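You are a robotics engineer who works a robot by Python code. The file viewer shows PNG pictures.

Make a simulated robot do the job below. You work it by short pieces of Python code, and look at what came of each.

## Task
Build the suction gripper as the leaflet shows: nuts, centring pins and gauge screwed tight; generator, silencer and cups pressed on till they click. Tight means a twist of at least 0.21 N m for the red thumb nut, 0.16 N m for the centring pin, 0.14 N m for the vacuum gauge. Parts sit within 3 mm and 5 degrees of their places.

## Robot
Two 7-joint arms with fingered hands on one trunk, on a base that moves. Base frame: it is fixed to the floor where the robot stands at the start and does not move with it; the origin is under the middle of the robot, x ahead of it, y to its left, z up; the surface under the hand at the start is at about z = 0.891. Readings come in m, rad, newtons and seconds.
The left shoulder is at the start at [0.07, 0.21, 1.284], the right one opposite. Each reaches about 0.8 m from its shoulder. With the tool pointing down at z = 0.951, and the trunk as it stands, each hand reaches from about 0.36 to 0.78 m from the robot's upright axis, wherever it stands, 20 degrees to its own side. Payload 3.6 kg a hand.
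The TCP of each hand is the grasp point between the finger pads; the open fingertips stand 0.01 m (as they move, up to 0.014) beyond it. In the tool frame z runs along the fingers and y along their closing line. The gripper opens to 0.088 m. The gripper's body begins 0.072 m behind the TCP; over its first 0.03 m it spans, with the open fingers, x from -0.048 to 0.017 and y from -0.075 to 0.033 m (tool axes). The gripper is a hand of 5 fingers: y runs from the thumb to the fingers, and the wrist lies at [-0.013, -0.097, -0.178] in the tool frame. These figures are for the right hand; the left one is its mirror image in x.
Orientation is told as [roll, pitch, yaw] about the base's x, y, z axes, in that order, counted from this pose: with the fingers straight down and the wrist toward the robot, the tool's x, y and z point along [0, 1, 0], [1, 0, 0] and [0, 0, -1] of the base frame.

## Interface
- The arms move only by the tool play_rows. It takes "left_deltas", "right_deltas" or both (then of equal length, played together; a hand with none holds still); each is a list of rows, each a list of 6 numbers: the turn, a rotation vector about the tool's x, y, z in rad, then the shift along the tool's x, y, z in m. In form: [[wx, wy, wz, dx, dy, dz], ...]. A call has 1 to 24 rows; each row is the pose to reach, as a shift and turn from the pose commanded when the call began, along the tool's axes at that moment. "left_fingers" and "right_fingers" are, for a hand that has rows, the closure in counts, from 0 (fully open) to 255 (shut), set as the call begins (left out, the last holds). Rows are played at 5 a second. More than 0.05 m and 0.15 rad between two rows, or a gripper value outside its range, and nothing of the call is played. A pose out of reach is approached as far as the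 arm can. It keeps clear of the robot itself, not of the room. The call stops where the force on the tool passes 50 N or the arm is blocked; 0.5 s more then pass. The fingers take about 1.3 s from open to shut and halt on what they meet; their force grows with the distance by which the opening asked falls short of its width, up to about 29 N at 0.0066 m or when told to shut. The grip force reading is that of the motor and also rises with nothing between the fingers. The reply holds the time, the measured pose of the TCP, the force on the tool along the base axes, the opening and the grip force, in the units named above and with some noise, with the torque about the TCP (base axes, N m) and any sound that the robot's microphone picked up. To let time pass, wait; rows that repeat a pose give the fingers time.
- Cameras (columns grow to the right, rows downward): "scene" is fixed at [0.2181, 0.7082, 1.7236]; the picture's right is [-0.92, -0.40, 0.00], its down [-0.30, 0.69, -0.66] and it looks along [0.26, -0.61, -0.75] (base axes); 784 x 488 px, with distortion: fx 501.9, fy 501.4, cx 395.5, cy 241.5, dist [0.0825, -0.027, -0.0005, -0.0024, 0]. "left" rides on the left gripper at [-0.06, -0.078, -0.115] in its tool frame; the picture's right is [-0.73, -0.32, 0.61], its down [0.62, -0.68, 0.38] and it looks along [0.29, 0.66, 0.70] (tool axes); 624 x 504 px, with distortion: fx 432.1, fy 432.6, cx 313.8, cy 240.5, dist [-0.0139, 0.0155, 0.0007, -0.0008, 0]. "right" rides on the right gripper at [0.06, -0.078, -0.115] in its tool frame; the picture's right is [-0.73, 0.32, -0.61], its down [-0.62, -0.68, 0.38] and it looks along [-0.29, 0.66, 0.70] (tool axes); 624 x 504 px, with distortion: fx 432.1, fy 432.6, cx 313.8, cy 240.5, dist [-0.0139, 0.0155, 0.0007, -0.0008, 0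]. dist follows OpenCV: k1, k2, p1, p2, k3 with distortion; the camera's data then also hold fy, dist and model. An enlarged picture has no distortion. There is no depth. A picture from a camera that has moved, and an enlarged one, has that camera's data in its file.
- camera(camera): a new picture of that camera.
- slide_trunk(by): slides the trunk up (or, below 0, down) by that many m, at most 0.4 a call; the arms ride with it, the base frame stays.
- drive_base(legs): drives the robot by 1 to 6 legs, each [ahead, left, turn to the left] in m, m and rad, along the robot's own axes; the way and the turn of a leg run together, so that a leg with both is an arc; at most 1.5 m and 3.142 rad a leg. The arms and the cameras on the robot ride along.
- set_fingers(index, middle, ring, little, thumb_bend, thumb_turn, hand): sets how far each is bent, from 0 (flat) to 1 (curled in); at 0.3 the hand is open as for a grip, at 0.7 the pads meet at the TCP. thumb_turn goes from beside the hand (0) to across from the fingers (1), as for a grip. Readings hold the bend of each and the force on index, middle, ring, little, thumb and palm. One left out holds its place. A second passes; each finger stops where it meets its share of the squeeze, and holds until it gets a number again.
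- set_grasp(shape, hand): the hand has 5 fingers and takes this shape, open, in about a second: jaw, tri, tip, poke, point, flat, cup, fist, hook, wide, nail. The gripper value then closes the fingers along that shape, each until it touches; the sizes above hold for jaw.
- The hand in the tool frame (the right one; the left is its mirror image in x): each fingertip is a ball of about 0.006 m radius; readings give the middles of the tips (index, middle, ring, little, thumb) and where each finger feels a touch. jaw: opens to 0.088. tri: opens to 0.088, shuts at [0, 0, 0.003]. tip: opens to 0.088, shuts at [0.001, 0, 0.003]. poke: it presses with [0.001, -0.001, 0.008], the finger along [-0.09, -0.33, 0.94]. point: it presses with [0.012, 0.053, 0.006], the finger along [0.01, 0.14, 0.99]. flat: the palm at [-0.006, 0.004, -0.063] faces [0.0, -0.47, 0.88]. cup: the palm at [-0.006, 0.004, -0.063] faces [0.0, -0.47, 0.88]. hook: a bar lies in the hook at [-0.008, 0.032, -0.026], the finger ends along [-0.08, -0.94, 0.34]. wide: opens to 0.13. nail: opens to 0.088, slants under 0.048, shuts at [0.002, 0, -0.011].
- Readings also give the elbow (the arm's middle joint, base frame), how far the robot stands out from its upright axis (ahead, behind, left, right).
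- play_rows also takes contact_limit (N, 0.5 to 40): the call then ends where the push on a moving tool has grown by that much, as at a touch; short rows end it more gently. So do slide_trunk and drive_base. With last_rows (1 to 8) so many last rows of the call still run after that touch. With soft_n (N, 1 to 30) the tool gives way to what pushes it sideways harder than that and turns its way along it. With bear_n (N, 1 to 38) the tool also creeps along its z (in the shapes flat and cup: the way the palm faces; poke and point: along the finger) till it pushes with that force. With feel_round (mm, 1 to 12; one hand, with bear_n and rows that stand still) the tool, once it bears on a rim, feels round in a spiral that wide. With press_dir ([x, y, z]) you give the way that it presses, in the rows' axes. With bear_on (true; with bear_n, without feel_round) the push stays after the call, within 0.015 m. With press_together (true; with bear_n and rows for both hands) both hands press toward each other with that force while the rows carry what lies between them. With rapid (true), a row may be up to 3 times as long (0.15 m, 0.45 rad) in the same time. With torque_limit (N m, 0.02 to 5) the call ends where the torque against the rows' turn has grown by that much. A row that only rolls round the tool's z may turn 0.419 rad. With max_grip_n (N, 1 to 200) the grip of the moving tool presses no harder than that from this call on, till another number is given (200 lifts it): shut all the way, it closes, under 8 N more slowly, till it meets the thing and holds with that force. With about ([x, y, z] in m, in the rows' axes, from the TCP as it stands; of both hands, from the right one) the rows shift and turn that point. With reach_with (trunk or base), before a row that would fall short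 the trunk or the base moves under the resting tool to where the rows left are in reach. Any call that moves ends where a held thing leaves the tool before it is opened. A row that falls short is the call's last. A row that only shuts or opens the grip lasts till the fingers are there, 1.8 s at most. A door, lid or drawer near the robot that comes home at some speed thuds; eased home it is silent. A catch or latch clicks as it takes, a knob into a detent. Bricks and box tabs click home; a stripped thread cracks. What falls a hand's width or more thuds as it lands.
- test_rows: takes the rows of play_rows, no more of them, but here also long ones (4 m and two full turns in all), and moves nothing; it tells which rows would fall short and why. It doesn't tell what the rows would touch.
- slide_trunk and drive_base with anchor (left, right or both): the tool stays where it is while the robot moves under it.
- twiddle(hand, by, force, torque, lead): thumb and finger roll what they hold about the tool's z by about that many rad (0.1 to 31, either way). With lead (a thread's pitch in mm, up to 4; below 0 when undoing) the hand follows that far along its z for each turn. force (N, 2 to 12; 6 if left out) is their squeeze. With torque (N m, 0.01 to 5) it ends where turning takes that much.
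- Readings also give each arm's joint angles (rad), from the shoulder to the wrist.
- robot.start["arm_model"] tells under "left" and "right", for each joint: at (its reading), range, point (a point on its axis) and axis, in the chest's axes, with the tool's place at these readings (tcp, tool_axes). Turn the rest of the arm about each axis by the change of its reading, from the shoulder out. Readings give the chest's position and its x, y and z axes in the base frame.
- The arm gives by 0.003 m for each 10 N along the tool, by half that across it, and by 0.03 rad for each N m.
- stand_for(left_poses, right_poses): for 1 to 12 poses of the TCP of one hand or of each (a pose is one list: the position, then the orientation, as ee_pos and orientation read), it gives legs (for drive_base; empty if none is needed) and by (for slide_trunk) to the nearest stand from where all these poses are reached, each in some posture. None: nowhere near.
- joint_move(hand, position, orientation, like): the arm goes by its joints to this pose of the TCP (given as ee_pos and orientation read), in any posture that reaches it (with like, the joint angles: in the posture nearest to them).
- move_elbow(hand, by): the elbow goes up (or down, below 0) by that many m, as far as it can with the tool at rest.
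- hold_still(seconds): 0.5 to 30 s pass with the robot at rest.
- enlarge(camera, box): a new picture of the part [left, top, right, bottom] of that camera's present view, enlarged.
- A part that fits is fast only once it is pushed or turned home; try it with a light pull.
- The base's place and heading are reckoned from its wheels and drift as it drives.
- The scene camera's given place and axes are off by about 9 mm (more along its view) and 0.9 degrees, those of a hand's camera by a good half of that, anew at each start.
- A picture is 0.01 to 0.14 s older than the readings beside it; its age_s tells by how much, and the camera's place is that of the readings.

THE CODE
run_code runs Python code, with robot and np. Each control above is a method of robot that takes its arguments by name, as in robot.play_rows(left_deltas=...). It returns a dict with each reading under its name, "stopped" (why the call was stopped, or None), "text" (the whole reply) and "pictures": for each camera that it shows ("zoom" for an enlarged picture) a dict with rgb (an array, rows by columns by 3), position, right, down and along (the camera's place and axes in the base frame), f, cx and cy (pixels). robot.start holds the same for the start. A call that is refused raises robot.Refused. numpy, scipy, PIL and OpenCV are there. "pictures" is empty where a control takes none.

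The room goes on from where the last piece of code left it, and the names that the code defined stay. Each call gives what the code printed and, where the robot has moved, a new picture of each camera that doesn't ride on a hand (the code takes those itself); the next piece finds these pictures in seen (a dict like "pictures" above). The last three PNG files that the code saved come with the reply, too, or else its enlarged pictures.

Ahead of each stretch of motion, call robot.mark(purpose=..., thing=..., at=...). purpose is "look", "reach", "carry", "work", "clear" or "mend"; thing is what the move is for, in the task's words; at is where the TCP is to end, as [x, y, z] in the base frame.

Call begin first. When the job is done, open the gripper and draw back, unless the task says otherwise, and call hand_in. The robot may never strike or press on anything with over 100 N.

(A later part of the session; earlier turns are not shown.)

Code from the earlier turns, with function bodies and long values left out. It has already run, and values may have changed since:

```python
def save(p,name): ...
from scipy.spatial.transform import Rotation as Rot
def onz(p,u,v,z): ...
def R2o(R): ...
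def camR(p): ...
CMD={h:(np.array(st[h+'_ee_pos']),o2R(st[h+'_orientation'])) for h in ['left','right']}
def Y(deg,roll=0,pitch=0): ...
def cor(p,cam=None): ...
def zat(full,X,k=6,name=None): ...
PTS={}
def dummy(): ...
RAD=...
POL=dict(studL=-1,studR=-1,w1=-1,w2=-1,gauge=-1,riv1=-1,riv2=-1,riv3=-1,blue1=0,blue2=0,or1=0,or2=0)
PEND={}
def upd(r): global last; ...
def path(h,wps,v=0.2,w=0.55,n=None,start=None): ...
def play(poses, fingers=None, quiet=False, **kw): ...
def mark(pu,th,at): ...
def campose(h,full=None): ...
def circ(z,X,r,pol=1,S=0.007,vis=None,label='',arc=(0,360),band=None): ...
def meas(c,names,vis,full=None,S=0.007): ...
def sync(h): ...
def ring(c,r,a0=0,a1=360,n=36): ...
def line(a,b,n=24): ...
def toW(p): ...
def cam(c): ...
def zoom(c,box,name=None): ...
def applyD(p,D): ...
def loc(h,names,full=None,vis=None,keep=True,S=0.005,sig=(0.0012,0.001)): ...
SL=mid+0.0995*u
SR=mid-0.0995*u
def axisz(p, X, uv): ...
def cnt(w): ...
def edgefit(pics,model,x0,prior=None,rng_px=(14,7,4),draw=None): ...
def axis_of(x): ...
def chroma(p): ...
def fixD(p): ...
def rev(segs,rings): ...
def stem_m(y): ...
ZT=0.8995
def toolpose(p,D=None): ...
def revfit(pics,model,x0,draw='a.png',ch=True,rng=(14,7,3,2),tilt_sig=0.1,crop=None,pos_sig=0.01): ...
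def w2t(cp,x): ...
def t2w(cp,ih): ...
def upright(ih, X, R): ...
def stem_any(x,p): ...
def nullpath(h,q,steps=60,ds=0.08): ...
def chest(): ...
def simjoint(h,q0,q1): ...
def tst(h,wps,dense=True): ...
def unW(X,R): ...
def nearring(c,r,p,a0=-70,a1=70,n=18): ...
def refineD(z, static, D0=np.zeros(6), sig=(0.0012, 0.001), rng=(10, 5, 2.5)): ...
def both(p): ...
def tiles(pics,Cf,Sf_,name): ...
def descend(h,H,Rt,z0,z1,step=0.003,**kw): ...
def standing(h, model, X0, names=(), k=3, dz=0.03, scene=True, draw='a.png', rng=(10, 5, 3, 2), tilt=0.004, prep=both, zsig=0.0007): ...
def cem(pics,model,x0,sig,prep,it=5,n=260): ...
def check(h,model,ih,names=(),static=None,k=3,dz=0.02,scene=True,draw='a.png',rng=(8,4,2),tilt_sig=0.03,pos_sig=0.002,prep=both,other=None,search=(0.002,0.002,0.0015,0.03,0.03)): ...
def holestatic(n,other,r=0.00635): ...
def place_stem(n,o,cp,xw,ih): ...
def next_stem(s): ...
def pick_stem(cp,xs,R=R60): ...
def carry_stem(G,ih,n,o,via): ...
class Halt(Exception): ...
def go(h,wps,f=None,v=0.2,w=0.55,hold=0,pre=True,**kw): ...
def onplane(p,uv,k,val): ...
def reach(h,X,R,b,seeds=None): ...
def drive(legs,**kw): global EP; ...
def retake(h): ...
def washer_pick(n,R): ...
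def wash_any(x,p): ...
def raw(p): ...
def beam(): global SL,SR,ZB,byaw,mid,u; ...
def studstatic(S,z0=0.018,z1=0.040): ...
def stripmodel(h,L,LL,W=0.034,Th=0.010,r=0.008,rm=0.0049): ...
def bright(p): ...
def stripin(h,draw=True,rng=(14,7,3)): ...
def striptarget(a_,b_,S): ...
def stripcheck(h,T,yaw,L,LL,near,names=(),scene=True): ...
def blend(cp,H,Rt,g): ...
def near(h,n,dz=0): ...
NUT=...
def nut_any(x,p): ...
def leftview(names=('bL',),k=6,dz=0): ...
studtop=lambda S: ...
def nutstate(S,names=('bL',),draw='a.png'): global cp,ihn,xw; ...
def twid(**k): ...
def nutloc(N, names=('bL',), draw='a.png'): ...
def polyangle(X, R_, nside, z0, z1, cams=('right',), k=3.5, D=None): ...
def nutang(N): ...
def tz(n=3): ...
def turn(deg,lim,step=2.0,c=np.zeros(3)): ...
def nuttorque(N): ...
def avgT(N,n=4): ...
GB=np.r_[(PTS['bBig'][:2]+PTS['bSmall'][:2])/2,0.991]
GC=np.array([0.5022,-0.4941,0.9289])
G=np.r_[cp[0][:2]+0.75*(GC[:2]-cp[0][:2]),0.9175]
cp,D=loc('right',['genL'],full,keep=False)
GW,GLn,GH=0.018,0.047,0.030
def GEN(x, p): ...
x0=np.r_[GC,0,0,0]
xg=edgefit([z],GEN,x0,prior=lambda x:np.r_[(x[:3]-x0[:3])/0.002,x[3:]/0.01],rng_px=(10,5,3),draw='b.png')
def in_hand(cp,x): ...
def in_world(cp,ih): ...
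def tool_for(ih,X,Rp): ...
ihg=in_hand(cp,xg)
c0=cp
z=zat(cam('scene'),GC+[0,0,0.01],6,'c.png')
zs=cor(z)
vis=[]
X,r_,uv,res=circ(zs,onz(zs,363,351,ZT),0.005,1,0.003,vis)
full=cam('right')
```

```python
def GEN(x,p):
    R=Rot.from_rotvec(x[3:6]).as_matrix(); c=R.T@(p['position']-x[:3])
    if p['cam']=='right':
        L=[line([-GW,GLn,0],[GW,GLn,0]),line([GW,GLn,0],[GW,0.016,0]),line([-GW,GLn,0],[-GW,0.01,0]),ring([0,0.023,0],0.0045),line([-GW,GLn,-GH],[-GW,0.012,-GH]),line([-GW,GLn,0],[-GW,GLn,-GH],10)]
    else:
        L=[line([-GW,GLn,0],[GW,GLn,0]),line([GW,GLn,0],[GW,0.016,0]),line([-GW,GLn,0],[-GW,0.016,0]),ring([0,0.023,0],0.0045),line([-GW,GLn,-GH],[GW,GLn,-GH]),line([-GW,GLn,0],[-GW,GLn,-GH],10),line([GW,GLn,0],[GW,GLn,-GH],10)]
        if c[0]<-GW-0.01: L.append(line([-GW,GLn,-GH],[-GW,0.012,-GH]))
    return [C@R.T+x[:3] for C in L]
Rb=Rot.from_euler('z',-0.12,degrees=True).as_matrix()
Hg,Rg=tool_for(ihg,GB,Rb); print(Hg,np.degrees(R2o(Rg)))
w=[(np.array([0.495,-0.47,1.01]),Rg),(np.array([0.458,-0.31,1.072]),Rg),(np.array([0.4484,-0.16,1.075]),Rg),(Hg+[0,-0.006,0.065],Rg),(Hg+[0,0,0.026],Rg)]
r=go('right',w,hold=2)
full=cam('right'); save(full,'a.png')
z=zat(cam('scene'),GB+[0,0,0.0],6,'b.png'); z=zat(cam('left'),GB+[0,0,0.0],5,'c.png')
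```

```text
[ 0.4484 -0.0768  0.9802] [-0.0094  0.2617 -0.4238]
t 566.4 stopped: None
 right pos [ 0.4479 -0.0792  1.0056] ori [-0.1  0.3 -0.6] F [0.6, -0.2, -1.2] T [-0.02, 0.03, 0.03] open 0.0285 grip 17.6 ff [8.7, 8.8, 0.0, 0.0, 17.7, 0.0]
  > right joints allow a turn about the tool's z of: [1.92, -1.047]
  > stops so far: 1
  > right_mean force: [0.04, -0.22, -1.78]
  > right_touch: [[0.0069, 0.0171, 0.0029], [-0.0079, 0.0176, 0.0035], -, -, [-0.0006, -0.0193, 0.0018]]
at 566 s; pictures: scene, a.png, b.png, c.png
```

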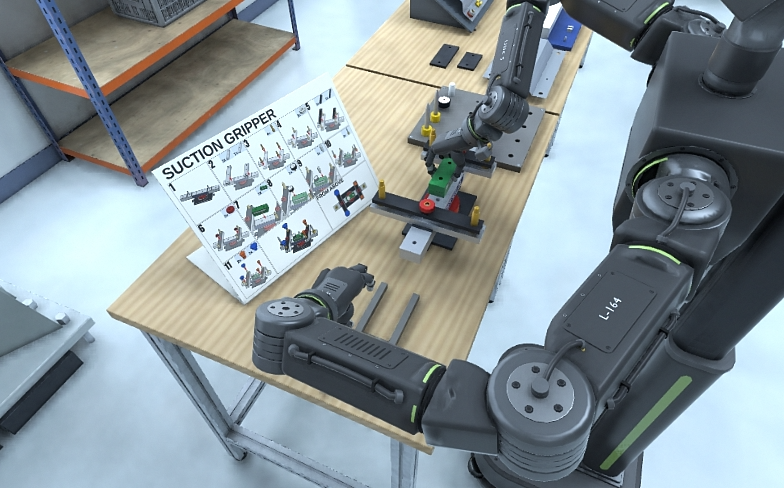

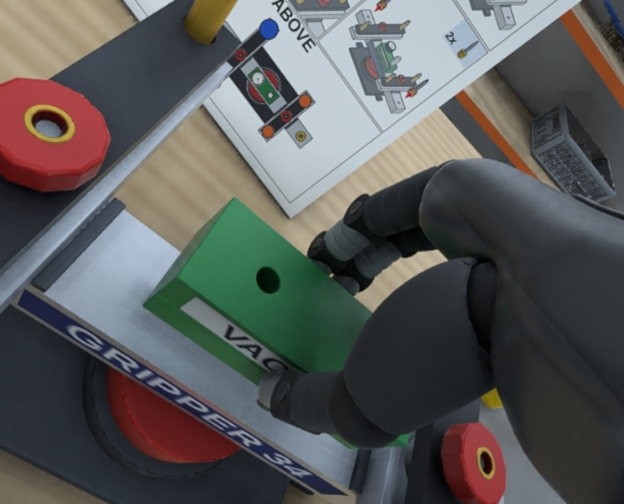

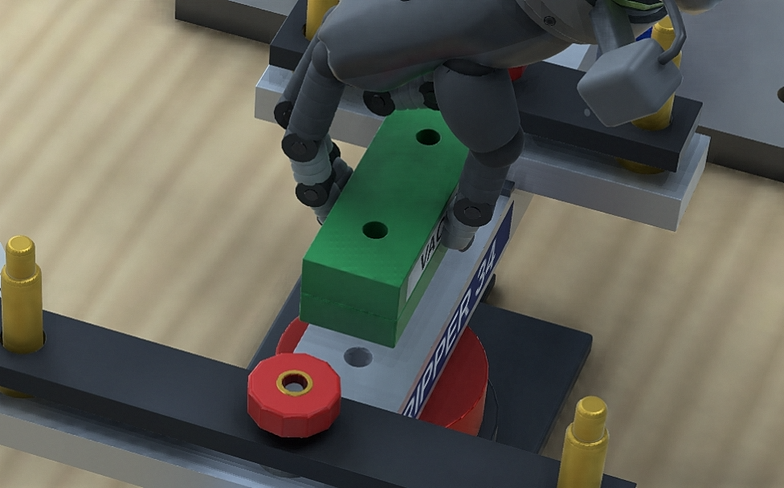

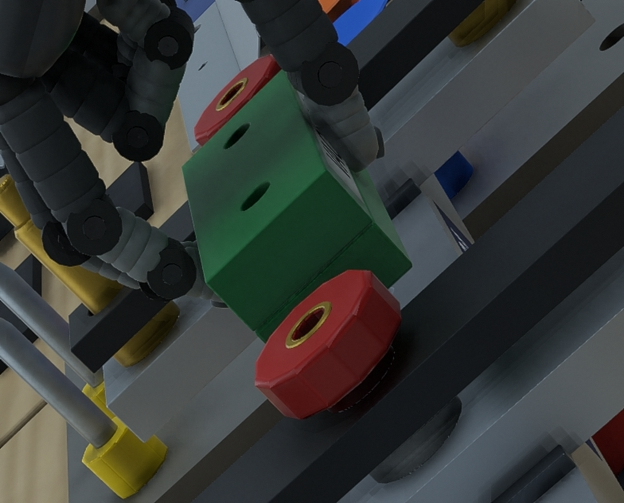

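```python
NL=np.r_[SL[:2],1.011]; NR=np.r_[SR[:2],1.011]
def regis(h,items,full=None,sig=(0.0012,0.001),rng=(14,7,3,2),draw=None):
    # camera correction from static outlines: items=[(centre,k,model(p))]
    full=full or cam(h); pics=[]
    for X,k,mf in items:
        p=cor(zat(full,X,k)); p['Cs']=mf(p); pics.append(p)
    fq=cor(full); Rc=camR(fq); o=fq['position']
    def m(D,p):
        Rz=camR(p); Rm=Rc@Rot.from_rotvec(-D[:3]).as_matrix()@Rc.T; return [(C-o-Rc@D[3:])@Rm.T+o for C in p['Cs']]
    D=edgefit(pics,m,np.zeros(6),prior=lambda D:np.r_[D[:3]/sig[0],D[3:]/sig[1]]*0.7,rng_px=rng)
    if draw: tiles(pics,lambda p:m(D,p),lambda p:[],draw)
    return D
zt=cor(zat(full,NL,3.5)); print(np.abs(camR(zt)-camR(cor(full))).max())
D=regis('right',[(NL,3.5,lambda p:NUT(np.r_[NL,0,0],p)),(NR,4,lambda p:NUT(np.r_[NR,0,0],p))],full,draw='a.png'); print(D*1e3)
cp=toolpose(full,D); x0=in_world(cp,ihg); print(cp[0],np.degrees(R2o(cp[1])),x0[:3],np.degrees(x0[3:]))
pr=applyD(cor(zat(full,x0[:3]+[0,0.02,-0.01],2.2)),D); ps=cor(zat(cam('scene'),x0[:3],6)); ps['sc']=1.3; pl=leftview(k=5)(x0)
for pics in ([pr],[pr,ps],[pr,ps,pl]):
    xg=edgefit(pics,GEN,x0,prior=lambda x:np.r_[(x[:3]-x0[:3])/0.002,(x[3:]-x0[3:])/0.01],rng_px=(10,5,3)); print((xg[:3]-GB)*1e3,np.degrees(xg[3:]))
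tiles(pics,lambda p:GEN(xg,p),lambda p:[],'b.png')
vis=[]; meas('scene',['bBig'],vis); PEND.clear()
```

```text
0.0
[ 1.6903 -0.372   0.3668  1.4234 -1.206   0.6522]
[ 0.4495 -0.0758  1.0054] [-0.028   0.3294 -0.3457] [ 0.4495 -0.0739  1.0161] [-0.0182  0.0678 -0.0418]
l bL d [-1.6  1.6] r 4.31 res 0.07  | 
loc left 1 D [-0.2 -0.7 -0.  -1.2  0.3  0.2] res 1.2 tool [0.4506 0.33   1.0688] [ -0.25 -19.96 -89.81]
[ 0.714   1.1952 24.7141] [-0.2184 -0.2037 -0.3809]
[-0.5205  1.5105 26.6083] [-0.0023 -0.7872 -0.1958]
[-0.5965  1.5273 26.6224] [-0.0442 -0.6199 -0.191 ]
s bBig d [-0.1 -0.1] r 5.20 res 0.10  |
at 566 s; pictures: a.png, b.png
```

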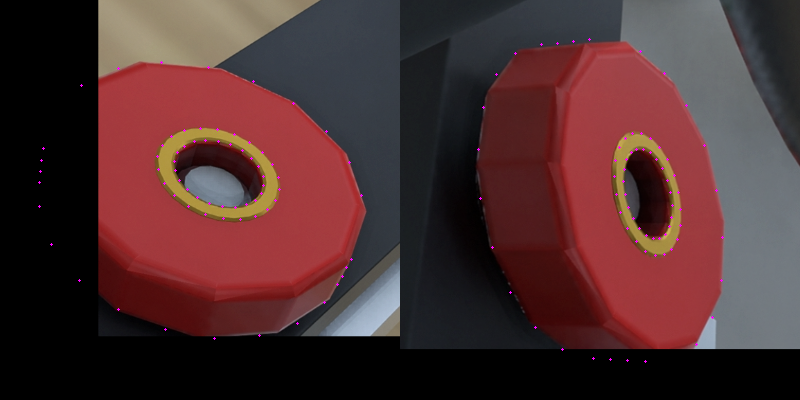

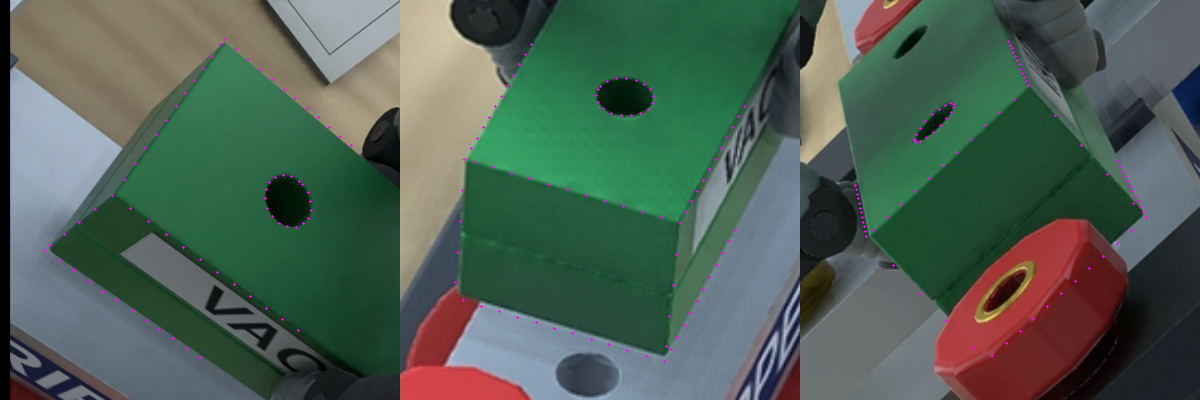

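```python
def GENd(x,p):
    global GW,GH,GHY
    GW,GH,GHY=x[6:9]; return GEN(x[:6],p)
GHY=0.023
def GEN(x,p):
    R=Rot.from_rotvec(x[3:6]).as_matrix()
    if p['cam']=='right':
        L=[line([-GW,GLn,0],[GW,GLn,0]),line([GW,GLn,0],[GW,0.016,0]),line([-GW,GLn,0],[-GW,0.01,0]),ring([0,GHY,0],0.0045),line([-GW,GLn,-GH],[-GW,0.012,-GH]),line([-GW,GLn,0],[-GW,GLn,-GH],10)]
    else:
        L=[line([-GW,GLn,0],[GW,GLn,0]),line([GW,GLn,0],[GW,0.016,0]),line([-GW,GLn,0],[-GW,0.016,0]),ring([0,GHY,0],0.0045),ring([0,GHY-0.054,0],0.0044),line([-GW,GLn,0],[-GW,GLn,-GH],10),line([GW,GLn,0],[GW,GLn,-GH*0.7],10)]
        if p['cam']=='scene': L+=[line([-GW,GLn,-GH],[GW,GLn,-GH]),line([-GW,GLn,-GH],[-GW,0.012,-GH])]
    return [C@R.T+x[:3] for C in L]
for pics in ([pr],[ps],[pr,ps],[pr,ps,pl]):
    xx=edgefit(pics,GENd,np.r_[xg,0.0175,0.030,0.023],prior=lambda x:np.r_[(x[:3]-x0[:3])/0.002,(x[3:6]-x0[3:])/0.01,(x[6:]-[0.0175,0.03,0.023])/0.001],rng_px=(10,5,3)); print(((xx[:3]-GB)*1e3).round(1),np.degrees(xx[3:6]).round(2),xx[6:])
GW,GH,GHY=xx[6:]; xg=xx[:6]
tiles(pics,lambda p:GEN(xg,p),lambda p:[],'b.png')
```

```text
[ 0.3  1.3 25.3] [-0.1  -0.19 -0.29] [0.0179 0.0298 0.0228]
[-0.3  0.2 25.6] [-0.24 -0.57 -0.13] [0.018  0.0291 0.023 ]
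[-0.7  1.5 26.7] [-0.19  0.13 -0.33] [0.0177 0.029  0.0231]
[-0.7  1.5 26.7] [-0.27  0.01 -0.33] [0.0177 0.029  0.0231]
at 566 s; pictures: b.png
```

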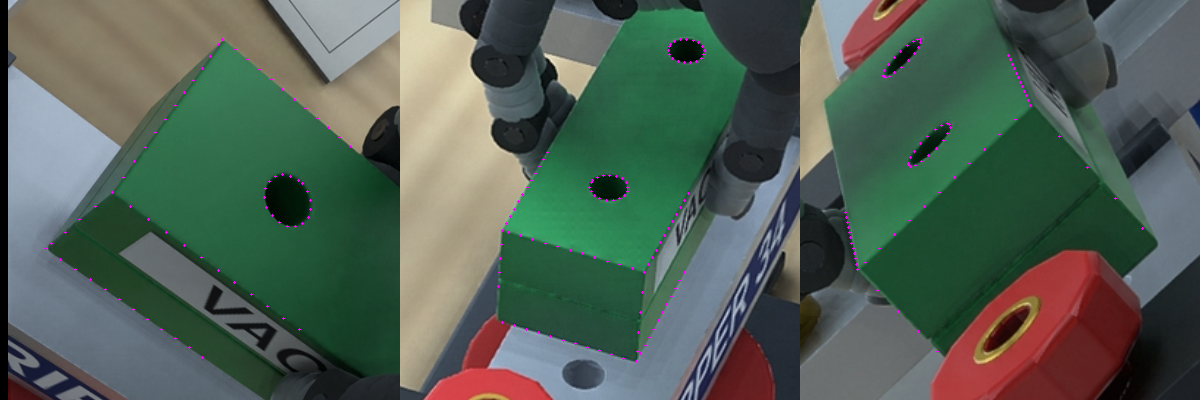

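```python
ihg=in_hand(cp,xg); CMD['right']=cp
GB[2]=0.961+GH
Hg,Rg=tool_for(ihg,GB+[0,0.0004,0],Rb); H,Rt=blend(cp,Hg,Rg,0.65); z0=cp[0][2]-H[2]; print(H,z0)
r=descend('right',H,Rt,z0,0.0,step=0.003,contact_limit=4)
def genstate(draw='a.png'):
    global cp,xg,ihg
    full=cam('right')
    D=regis('right',[(NL,3.5,lambda p:NUT(np.r_[NL,0,0],p)),(NR,4,lambda p:NUT(np.r_[NR,0,0],p))],full)
    cp=toolpose(full,D); x0=in_world(cp,ihg)
    pr=applyD(cor(zat(full,x0[:3]+[0,0.02,-0.01],2.2)),D); ps=cor(zat(cam('scene'),x0[:3],6)); ps['sc']=1.3; pl=leftview(k=5)(x0); pics=[pr,ps,pl]
    xg=edgefit(pics,GEN,x0,prior=lambda x:np.r_[(x[:3]-x0[:3])/0.002,(x[3:]-x0[3:])/0.01],rng_px=(12,6,3)); print('D',(D*1e3).round(1),'gen off',((xg[:3]-GB)*1e3).round(1),np.degrees(xg[3:]).round(2)); ihg=in_hand(cp,xg); print(ihg[0])
    tiles(pics,lambda p:GEN(xg,p),lambda p:[],draw)
genstate()
```

```text
[ 0.45   -0.0764  0.9776] 0.027783164730509236
t 569.5 stopped: stopped in row 11 (right hand): the force on the tool changed by as much as was asked; the commanded pose now lies on the row's line, as far along as the tool got
 right pos [ 0.4475 -0.0816  0.9808] ori [-0.1  0.3 -0.5] F [-1.5, 1.6, 0.0] T [0.03, 0.02, 0.04] open 0.0278 grip 17.5 ff [8.2, 8.9, 0.0, 0.1, 18.1, 0.1]
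  > right joints allow a turn about the tool's z of: [1.745, -1.047]
  > stops so far: 1
  > stopped in row 11 (right hand): the force on the tool changed by as much as was asked; the commanded pose now lies on the row's line, as far along as the tool got
  > right_touch: [[0.0087, 0.0162, 0.0037], [-0.0069, 0.0168, 0.0032], -, -, [0.0007, -0.0188, 0.0017]]
l bL d [-1.6  1.7] r 4.29 res 0.07  | 
loc left 1 D [-0.1 -0.7 -0.  -1.2  0.2  0.2] res 1.2 tool [0.4504 0.33   1.0688] [ -0.23 -19.96 -89.83]
D [ 1.1  1.3 -5.2  0.6 -0.1  0.3] gen off [-0.4  1.9  2.8] [ 0.15  0.44 -0.34]
[ 0.003  -0.0018 -0.0124]
at 570 s; pictures: scene, a.png
```

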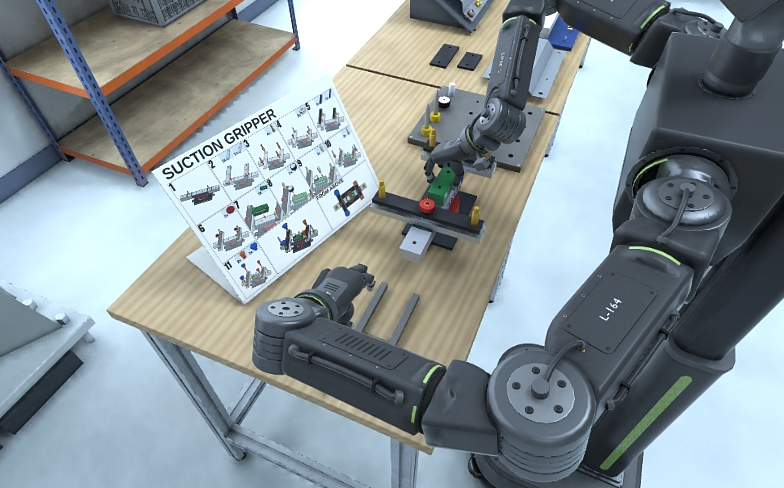

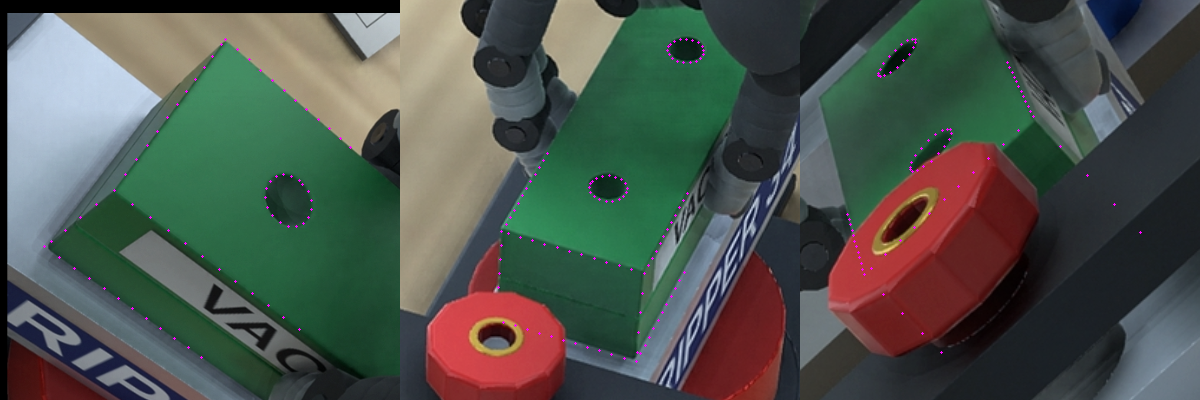

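```python
mark('work','generator',cp[0]+[0,0,-0.003])
c0=CMD['right']
r=play({'right':[c0]*8},bear_n=18,max_grip_n=24)
genstate()
```

```text
t 571.3 stopped: None
 right pos [ 0.4484 -0.0805  0.9776] ori [ 0.1 -0.1 -0.6] F [0.0, 0.3, 16.2] T [0.02, 0.05, 0.03] open 0.0270 grip 24.0 ff [12.4, 12.8, 0.1, 0.1, 25.5, 0.0]
  > right joints allow a turn about the tool's z of: [1.745, -1.047]
  > heard: snap
  > stops so far: 1
  > right_mean force: [-0.43, 1.31, 12.26]
  > right_touch: [[0.0073, 0.017, 0.003], [-0.0088, 0.017, 0.0026], -, -, [0.0014, -0.0189, 0.0019]]
l bL d [-0.8  2.5] r 4.32 res 0.07  | 
loc left 1 D [ 0.3 -0.5 -0.1 -0.9 -0.5  0.1] res 0.9 tool [0.4494 0.3312 1.0695] [ -0.21 -20.   -89.79]
D [ 0.7  0.6 -3.3  0.  -0.2  0.4] gen off [-1.   2.1  1.9] [-0.01  0.2  -0.5 ]
[ 0.0028 -0.0018 -0.0139]
at 571 s; pictures: scene, a.png
```

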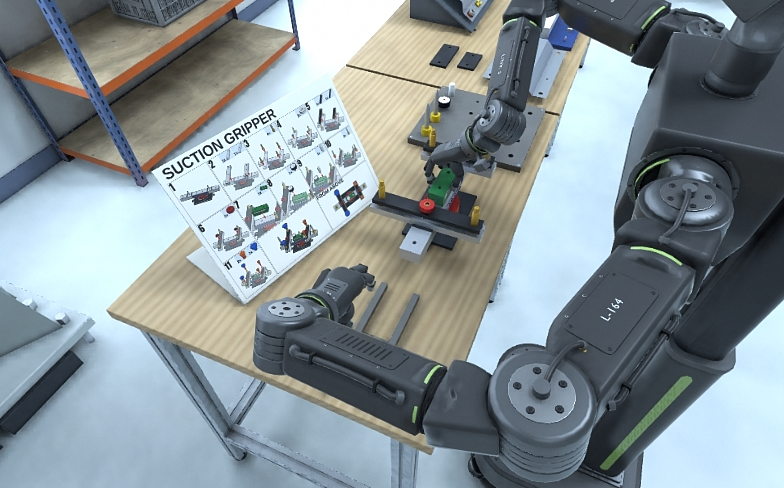

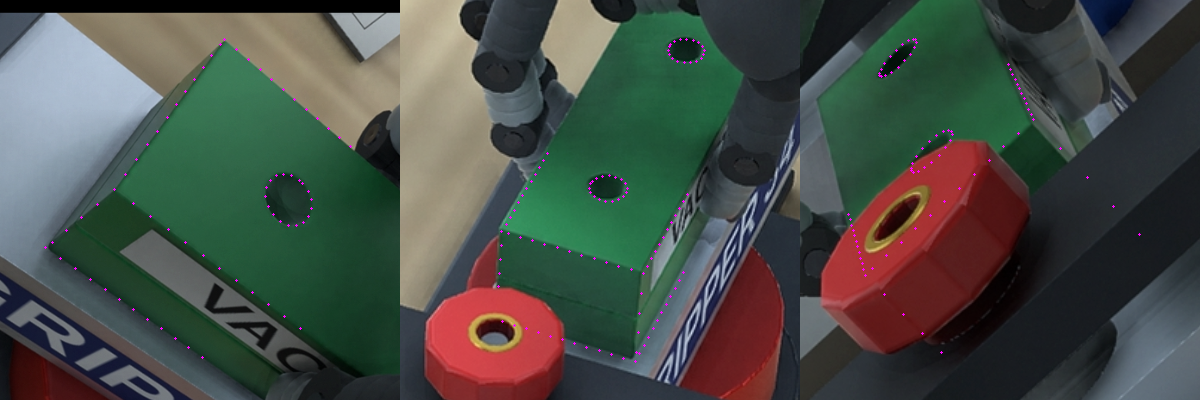

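```python
def pull(h='right',d=0.0025,lim=7):
    c0=sync(h); r=play({h:[(c0[0]+[0,0,d*i/3],c0[1]) for i in (1,2,3,3,3)]},quiet=True); print('pull: F',r[h+'_ft_force'],r.get(h+'_mean force'),'dz %.1f'%((campose(h)[0][2]-c0[0][2])*1e3),[l for l in r['text'].split('\n') if 'heard' in l]); return r
r=pull(d=0.003)
genstate()
```

```text
pull: F [-0.9, 1.9, 10.5] [-0.41, 1.03, 11.63] dz 0.3 []
l bL d [-0.8  2.4] r 4.32 res 0.06  | 
loc left 1 D [ 0.2 -0.5 -0.1 -0.8 -0.4  0.1] res 0.8 tool [0.4497 0.3313 1.0696] [ -0.22 -20.   -89.78]
D [ 1.5 -0.9 -0.4  1.1  0.5  1.5] gen off [-0.2  0.8  1.3] [ 0.02  0.16 -0.67]
[ 0.0028 -0.0017 -0.0134]
at 572 s; pictures: scene, a.png
```

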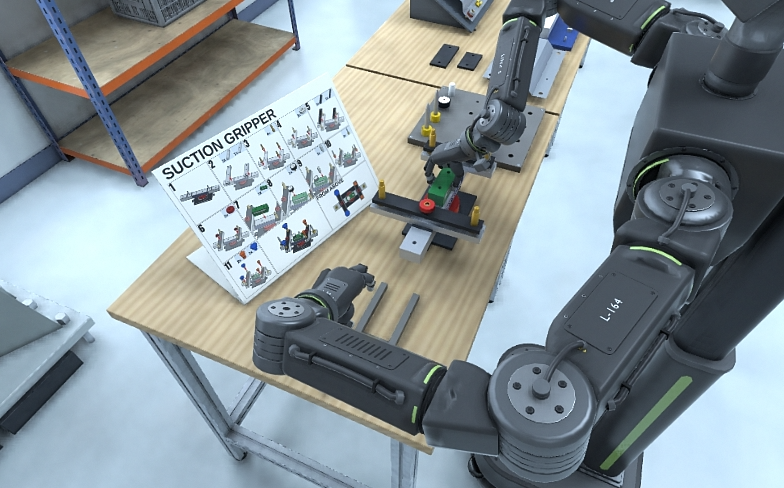

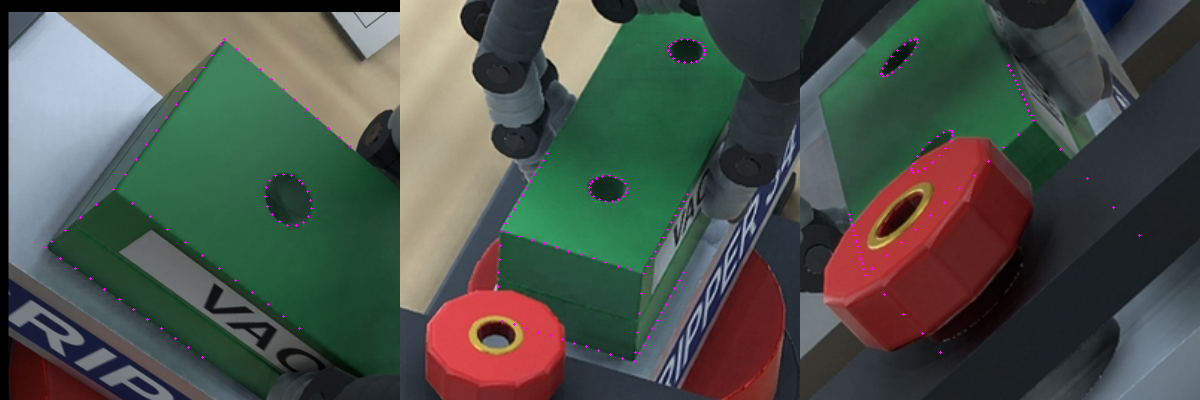

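```python
r=pull(d=0.0072)
genstate()
```

```text
pull: F [0.4, 3.4, -5.7] [0.22, 2.98, -4.81] dz 0.9 []
l bL d [-0.4  2.3] r 4.31 res 0.06  | 
loc left 1 D [ 0.3 -0.3 -0.1 -0.6 -0.6  0. ] res 0.6 tool [0.451  0.331  1.0695] [ -0.26 -19.93 -89.81]
D [ 0.9  1.1 -3.7  0.3 -0.7  0.5] gen off [-1.3  1.5  1.5] [ 0.12  0.39 -0.33]
[ 0.0031 -0.0016 -0.0119]
at 574 s; pictures: scene, a.png
```

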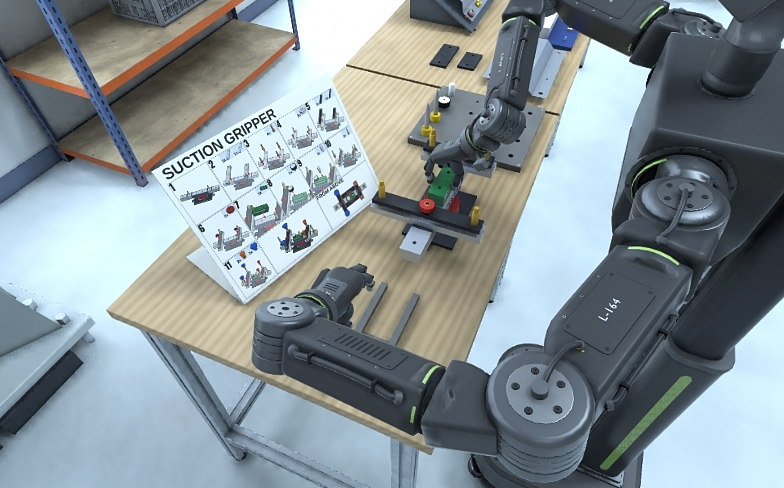

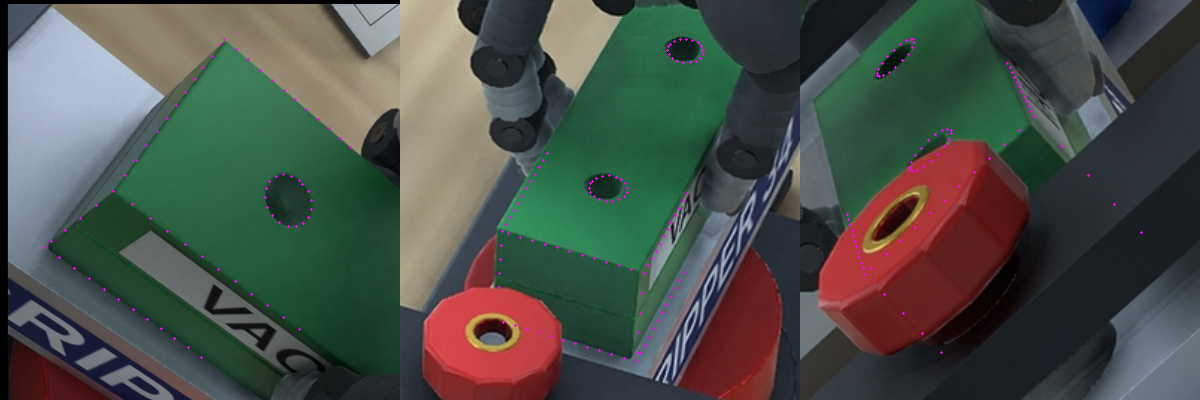

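```python
c0=sync('right')
mark('clear','generator',c0[0]+[0,0,0.06])
play({'right':[(c0[0]+[0,0,-0.002],c0[1])]*2},fingers={'right':cnt(0.054)},quiet=True)
GA=PTS['gauge'].copy(); print(GA)
mark('reach','vacuum gauge',GA+[0,0,0.03])
w=[(c0[0]+[0,0,0.04],c0[1]),(np.array([0.4484,-0.13,1.06]),Y(5)),(np.array([0.455,-0.26,1.065]),Y(12)),(np.array([0.52,-0.42,1.03]),Y(20)),(GA+[-0.012,-0.004,0.06],Y(22)),(GA+[0,0,0.028],Y(22))]
P=path('right',w); 
for X,R in P: print(X,end=' ')
print(tst('right',w))
dummy()
```

```text
[ 0.5822 -0.4616  0.9234]
[ 0.4474 -0.0765  0.9934] [ 0.4474 -0.0767  1.0216] [ 0.4479 -0.1057  1.0516] [ 0.4488 -0.1449  1.0612] [ 0.4503 -0.185   1.0635] [ 0.4525 -0.2269  1.0647] [ 0.4557 -0.2669  1.0649] [ 0.4644 -0.3065  1.0617] [ 0.4789 -0.3461  1.0544] [ 0.4969 -0.383   1.0443] [ 0.5164 -0.4148  1.0324] [ 0.5398 -0.4438  1.0157] [ 0.5657 -0.4646  0.9901] [ 0.578  -0.4646  0.9654] [ 0.5822 -0.4616  0.9514] every row is in reach
at 575 s; pictures: scene, d.png
```

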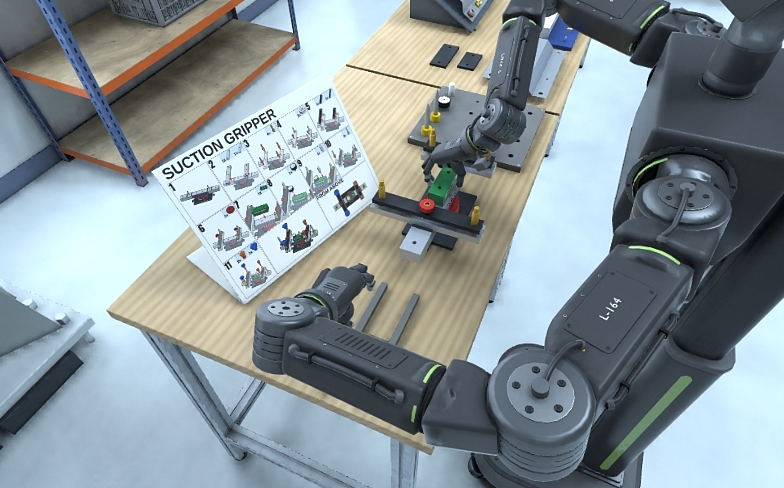

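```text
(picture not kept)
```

```python
r=go('right',w,hold=1)
r=upd(robot.set_grasp(shape='tip',hand='right'))
full=cam('right'); cp,D=loc('right',['gauge'],full,keep=False); save(full,'a.png')
zr=zat(full,GA+[0,0,-0.01],4,'b.png')
sf=cam('scene'); zs=zat(sf,GB,6,'c.png')
```

```text
t 579.1 stopped: None
 right pos [ 0.5819 -0.4644  0.9514] ori [ 0.3 -0.4 21.7] F [0.4, 0.1, 0.1] T [0.01, 0.0, 0.0] open 0.0534 grip 0.1 ff [0.1, 0.0, 0.0, 0.1, 0.0, 0.0]
  > right joints allow a turn about the tool's z of: [0.0, -0.873]
  > stops so far: 1
r gauge d [-1.4 -0.1] r 15.51 res 0.02  | 
loc right 1 D [ 0.2  0.2 -0.   0.7 -0.8  0.3] res 0.8 tool [ 0.5837 -0.4594  0.9522] [ 0.13 -0.32 21.88]
at 581 s; pictures: scene, a.png, b.png, c.png
```

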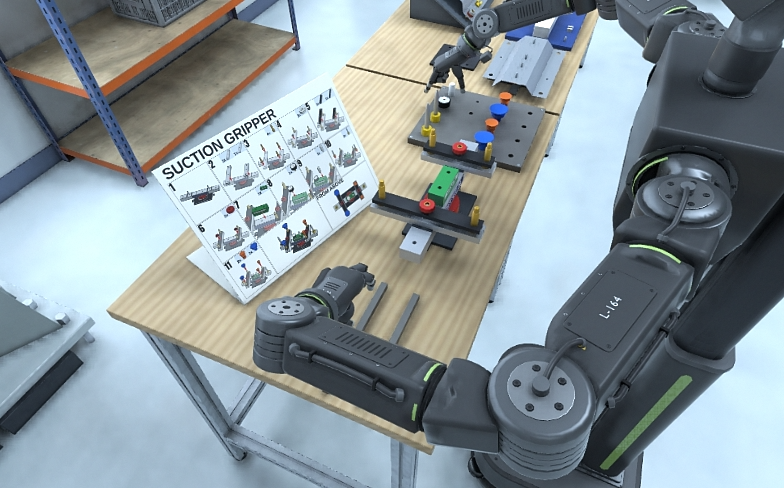

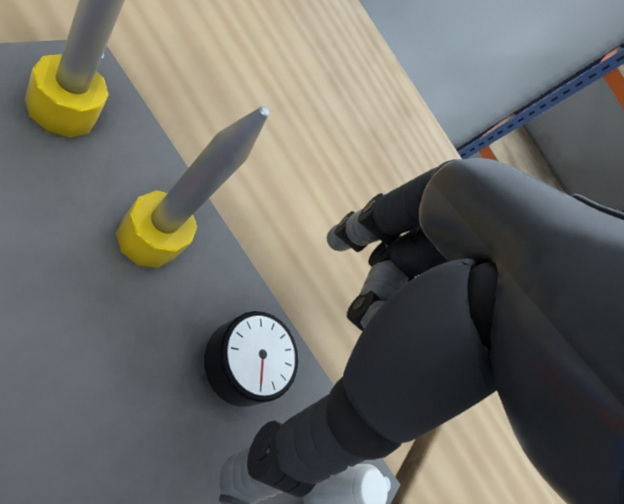

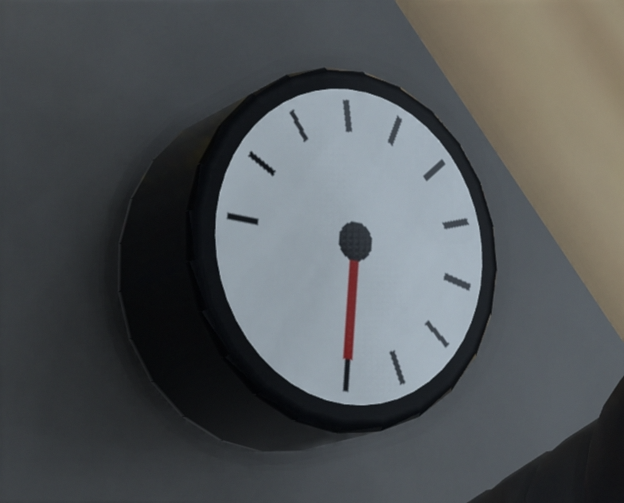

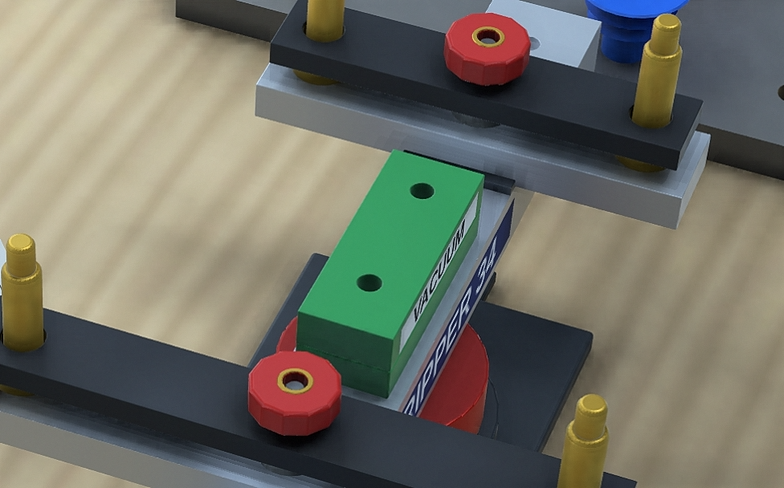

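```python
ps=cor(zs); ps['sc']=1.3; pl=leftview(k=5)(np.r_[GB,0,0,0])
x0=np.r_[GB+[0,0.001,0.001],0,0,-0.002]
xg=edgefit([ps,pl],GEN,x0,prior=lambda x:np.r_[(x[:3]-x0[:3])/[0.002,0.002,0.0005],(x[3:]-x0[3:])/0.003],rng_px=(10,5,3)); print(xg[:3],np.degrees(xg[3:]))
ZG=0.9905
vis=[]
for nm,uv in [('gL',(369,283)),('gR',(422,190))]:
    X,r_,uv2,res=circ(ps,onz(ps,*uv,ZG),0.0045,1,0.002,vis); print(nm,X,r_,res); PTS[nm]=X; RAD[nm]=0.0045
# gauge body
zg=applyD(cor(zr),D); zgs=cor(zat(sf,GA,6)); zgs['sc']=1.3
def gm(x,p):
    r,h=x[3],x[4]; return rev([(-h,-0.001,r,r,8)],[(0,0.0154,0,360),(-h,r,-80,80),(-0.001,r,100,260)])(np.r_[x[:3],0,0],p)
xx=edgefit([zg,zgs],gm,np.r_[GA,0.018,0.016],prior=lambda x:(x[:3]-GA)/0.001,rng_px=(14,7,3)); print(xx)
tiles([zg,zgs],lambda p:gm(xx,p),lambda p:[],'a.png')
# centring pin
zp=applyD(cor(zat(full,PTS['pin2']+[0,0,-0.05],2.2,'b.png')),D); print(PTS['pin2'])
```

```text
l bL d [0.4 0.8] r 4.35 res 0.06  | 
loc left 1 D [ 0.3  0.1 -0.   0.1 -0.4 -0.1] res 0.4 tool [0.4503 0.3293 1.0697] [ -0.2  -19.86 -89.8 ]
[ 0.4484 -0.0743  0.991 ] [ 0.0996 -0.0839 -0.38  ]
gL [ 0.4509 -0.0503  0.9905] 0.0047337543739540714 0.00026017458050509035
gR [ 0.4459 -0.1075  0.9905] 0.004830034455610041 0.0003230463595276195
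[ 0.5818 -0.4615  0.9238  0.0164  0.0181]
[ 0.5821 -0.3961  0.9928]
at 585 s; pictures: a.png, b.png
```

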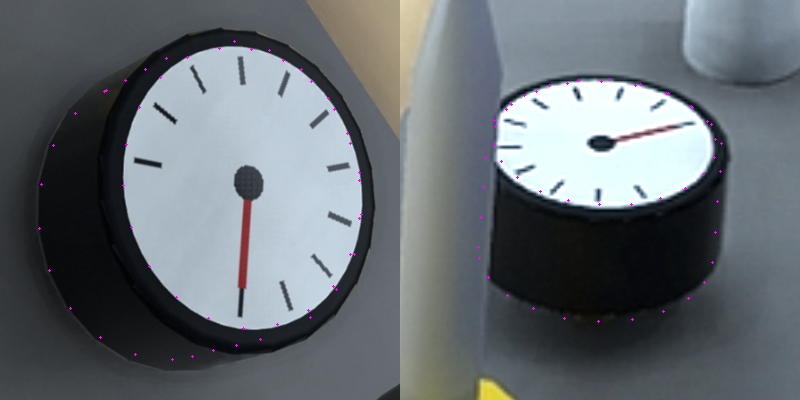

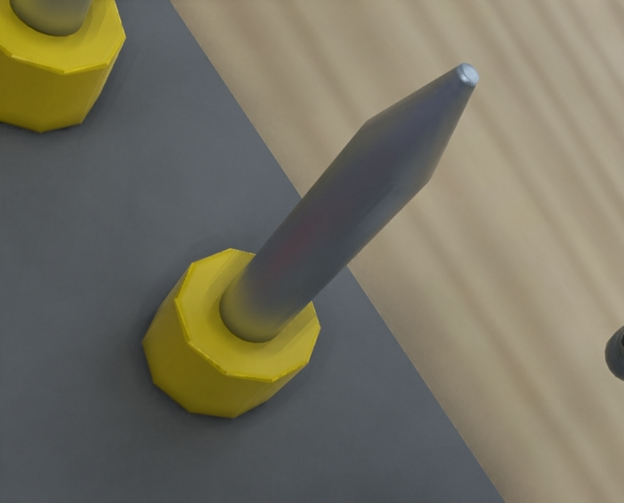

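```python
print(onz(ps,369,283,0.991),onz(ps,422,190,0.991))
PTS['gL']=np.array([0.44855,-0.0513,0.991]); PTS['gR']=np.array([0.4482,-0.1053,0.991]); RAD['gL']=0.0045; RAD['gR']=0.00445; print(POL)
GA=np.array([0.5819,-0.4615,0.9237])
GAUGE=rev([(-0.016,-0.002,0.0175,0.0175,8)],[(0,0.0155,0,360),(-0.017,0.0172,-80,80)])
cp,xw=standing('right',GAUGE,GA,names=('gauge',),k=3,dz=-0.008,prep=bright)
CMD['right']=cp
Rg=Y(22); G=xw[:3]+[0,0,-0.006]-Rg@np.array([0.001,0,0]); H,Rt=blend(cp,G,Rg,0.75)
mark('reach','vacuum gauge',G)
r=go('right',[(H+[0,0,0.016],Rt),(H,Rt)],f=cnt(0.05),v=0.06,hold=1)
cp,xw=standing('right',GAUGE,GA,names=('gauge',),k=3,dz=-0.008,prep=bright,scene=False); print('gauge in tool',w2t(cp,xw))
```

```text
[ 0.4486 -0.0509  0.991 ] [ 0.448  -0.1054  0.991 ]
{'studL': -1, 'studR': -1, 'w1': -1, 'w2': -1, 'gauge': -1, 'riv1': -1, 'riv2': -1, 'riv3': -1, 'blue1': 0, 'blue2': 0, 'or1': 0, 'or2': 0, 'klF': 0, 'klM': 0, 'klN': 0, 'ksN': 0, 'ksM': 0, 'ksF': 0}
r gauge d [-1.4 -0.2] r 15.51 res 0.02  | 
loc right 1 D [ 0.2  0.2 -0.   0.7 -0.8  0.3] res 0.8 tool [ 0.5837 -0.4594  0.9522] [ 0.13 -0.32 21.89]
D [ 0.3  0.2 -0.   0.7 -0.9  0.6] part [ 0.5819 -0.4613  0.9239] d [0.  0.2 0.2] tilt [-0.1  0. ] tool [ 0.5839 -0.4593  0.9519]
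t 589.4 stopped: None
 right pos [ 0.5808 -0.468   0.9177] ori [ 0.4 -0.4 21.7] F [0.4, 0.3, -0.4] T [-0.02, -0.01, -0.01] open 0.0503 grip 0.1 ff [0.0, 0.0, 0.0, 0.0, 0.1, 0.0]
  > right joints allow a turn about the tool's z of: [0.0, -0.698]
  > stops so far: 1
r gauge d [-2.5 -0.8] r 15.35 res 0.02  | 
loc right 1 D [ 0.4  0.2 -0.   0.9 -1.8  0.3] res 1.8 tool [ 0.5837 -0.4631  0.9173] [ 0.12 -0.29 21.77]
D [ 0.4  0.2 -0.   0.9 -1.8  0.3] part [ 0.582  -0.4616  0.9235] d [ 0.1 -0.1 -0.2] tilt [-0.  0.] tool [ 0.5837 -0.463   0.9173]
gauge in tool (array([ 0.002 , -0.001 , -0.0062]), array([ 0.0025,  0.0047, -1.    ]))
at 589 s; pictures: scene, a.png
```

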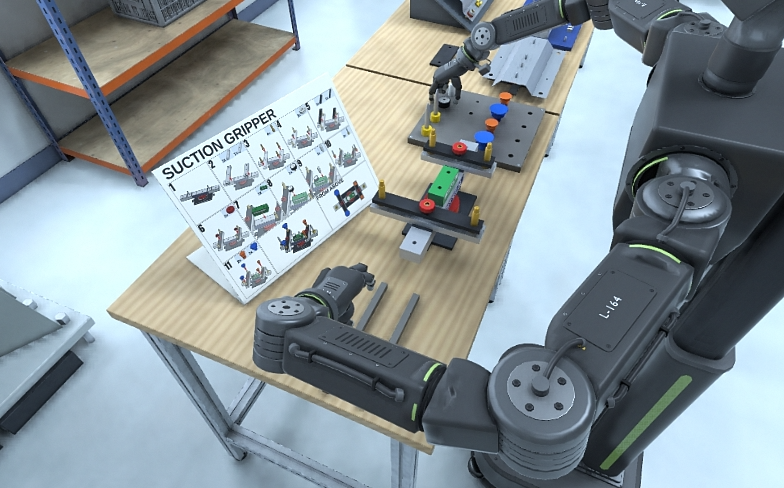

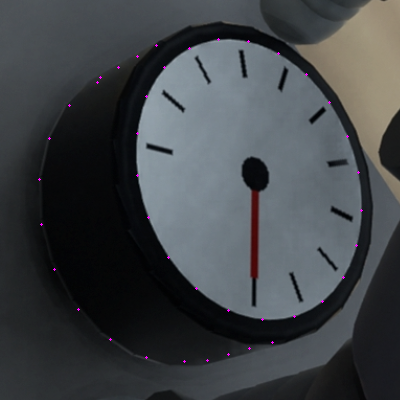

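```python
CMD['right']=cp; c0=cp
r=play({'right':[c0]*5},fingers={'right':255},max_grip_n=7)
mark('carry','vacuum gauge',PTS['gL']+[0,0,0.02])
r=play({'right':[(c0[0]+[0,0,z_],c0[1]) for z_ in (0.002,0.006,0.012,0.02,0.03,0.038)]})
ihq=w2t(cp,xw)
cp,xw,ihq,pics=check('right',GAUGE,ihq,names=[],k=3,dz=-0.01,prep=bright,search=None,rng=(12,6,3,2),draw='a.png')
zs=zat(cam('scene'),xw[:3]+[0,0,-0.02],12,'b.png')
```

```text
t 591.5 stopped: None
 right pos [ 0.5806 -0.4681  0.9177] ori [ 0.4 -0.4 21.7] F [-0.4, 0.5, 0.0] T [-0.02, 0.01, -0.02] open 0.0313 grip 6.9 ff [6.8, 0.0, 0.0, 0.1, 6.8, 0.0]
  > right joints allow a turn about the tool's z of: [0.0, -0.698]
  > stops so far: 1
  > right_mean force: [0.29, 0.01, 0.0]
  > right_touch: [[0.0004, 0.017, 0.0027], -, -, -, [0.0015, -0.0198, 0.0017]]
t 593.2 stopped: None
 right pos [ 0.5799 -0.4661  0.9539] ori [ 0.3  0.1 22. ] F [0.7, -0.2, 0.0] T [0.01, -0.02, 0.0] open 0.0313 grip 6.7 ff [6.9, 0.1, 0.0, 0.0, 6.8, 0.0]
  > right joints allow a turn about the tool's z of: [0.0, -0.873]
  > stops so far: 1
  > right_touch: [[0.0011, 0.0168, 0.0025], -, -, -, [0.0014, -0.0193, 0.0021]]
D [ 0.2  0.6 -0.2  2.5 -1.2  0.5] part [ 0.5803 -0.4597  0.9617] tilt [-0.5  0.4] in hand [ 0.0028 -0.0017 -0.0062] [ 0.0128 -0.0072 -0.9999]
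at 593 s; pictures: scene, a.png, b.png
```

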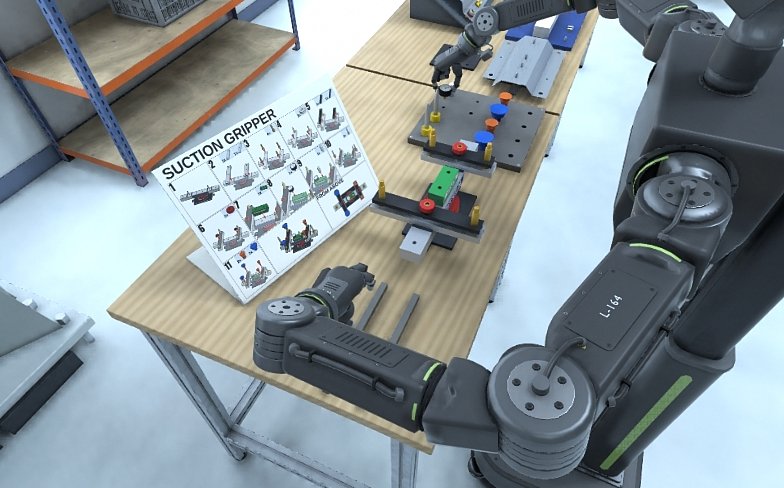

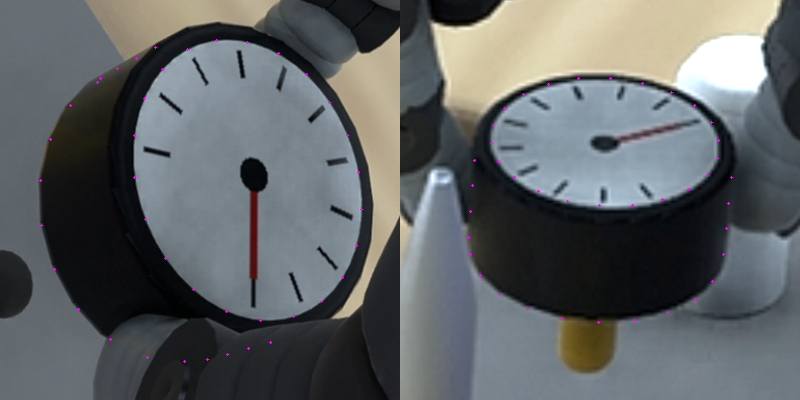

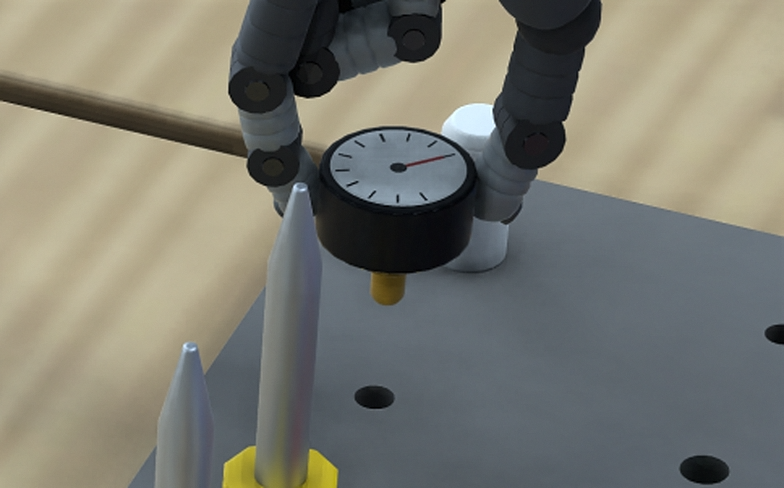

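```python
print(axisz(cor(zs),xw[:3],(388,305)),axisz(cor(zs),xw[:3],(388,293)),xw[2])
LQ=0.037
CMD['right']=cp
Hq,Rq=upright(ihq,PTS['gL']+[0,0,LQ],Y(60)); print(Hq)
w=[(np.array([0.562,-0.462,1.0]),Y(24)),(np.array([0.51,-0.41,1.055]),Y(32)),(np.array([0.458,-0.28,1.08]),Y(45)),(np.array([0.449,-0.15,1.08]),Y(56)),(Hq+[0,-0.012,0.04],Rq),(Hq+[0,0,0.009],Rq)]
r=go('right',w,hold=2)
full=cam('right'); save(full,'a.png')
zs=zat(cam('scene'),PTS['gL']+[0,0,0.02],9,'b.png'); z=zat(cam('left'),PTS['gL']+[0,0,0.02],6,'c.png')
```

```text
(0.9255, 0.0004) (0.9287, 0.0001) 0.9616888948378743
[ 0.4518 -0.0512  1.0217]
t 597.5 stopped: None
 right pos [ 0.4508 -0.0567  1.0309] ori [ 0.6  0.3 59.6] F [-0.9, 0.3, -0.4] T [0.0, 0.02, -0.01] open 0.0297 grip 7.0 ff [6.4, 0.1, 0.0, 0.1, 6.4, 0.0]
  > right joints allow a turn about the tool's z of: [2.967, -1.92]
  > stops so far: 1
  > right_mean force: [0.32, -0.07, -0.53]
  > right_touch: [[0.0, 0.0172, 0.0024], -, -, -, [0.0003, -0.0177, 0.0024]]
at 597 s; pictures: scene, a.png, b.png, c.png
```

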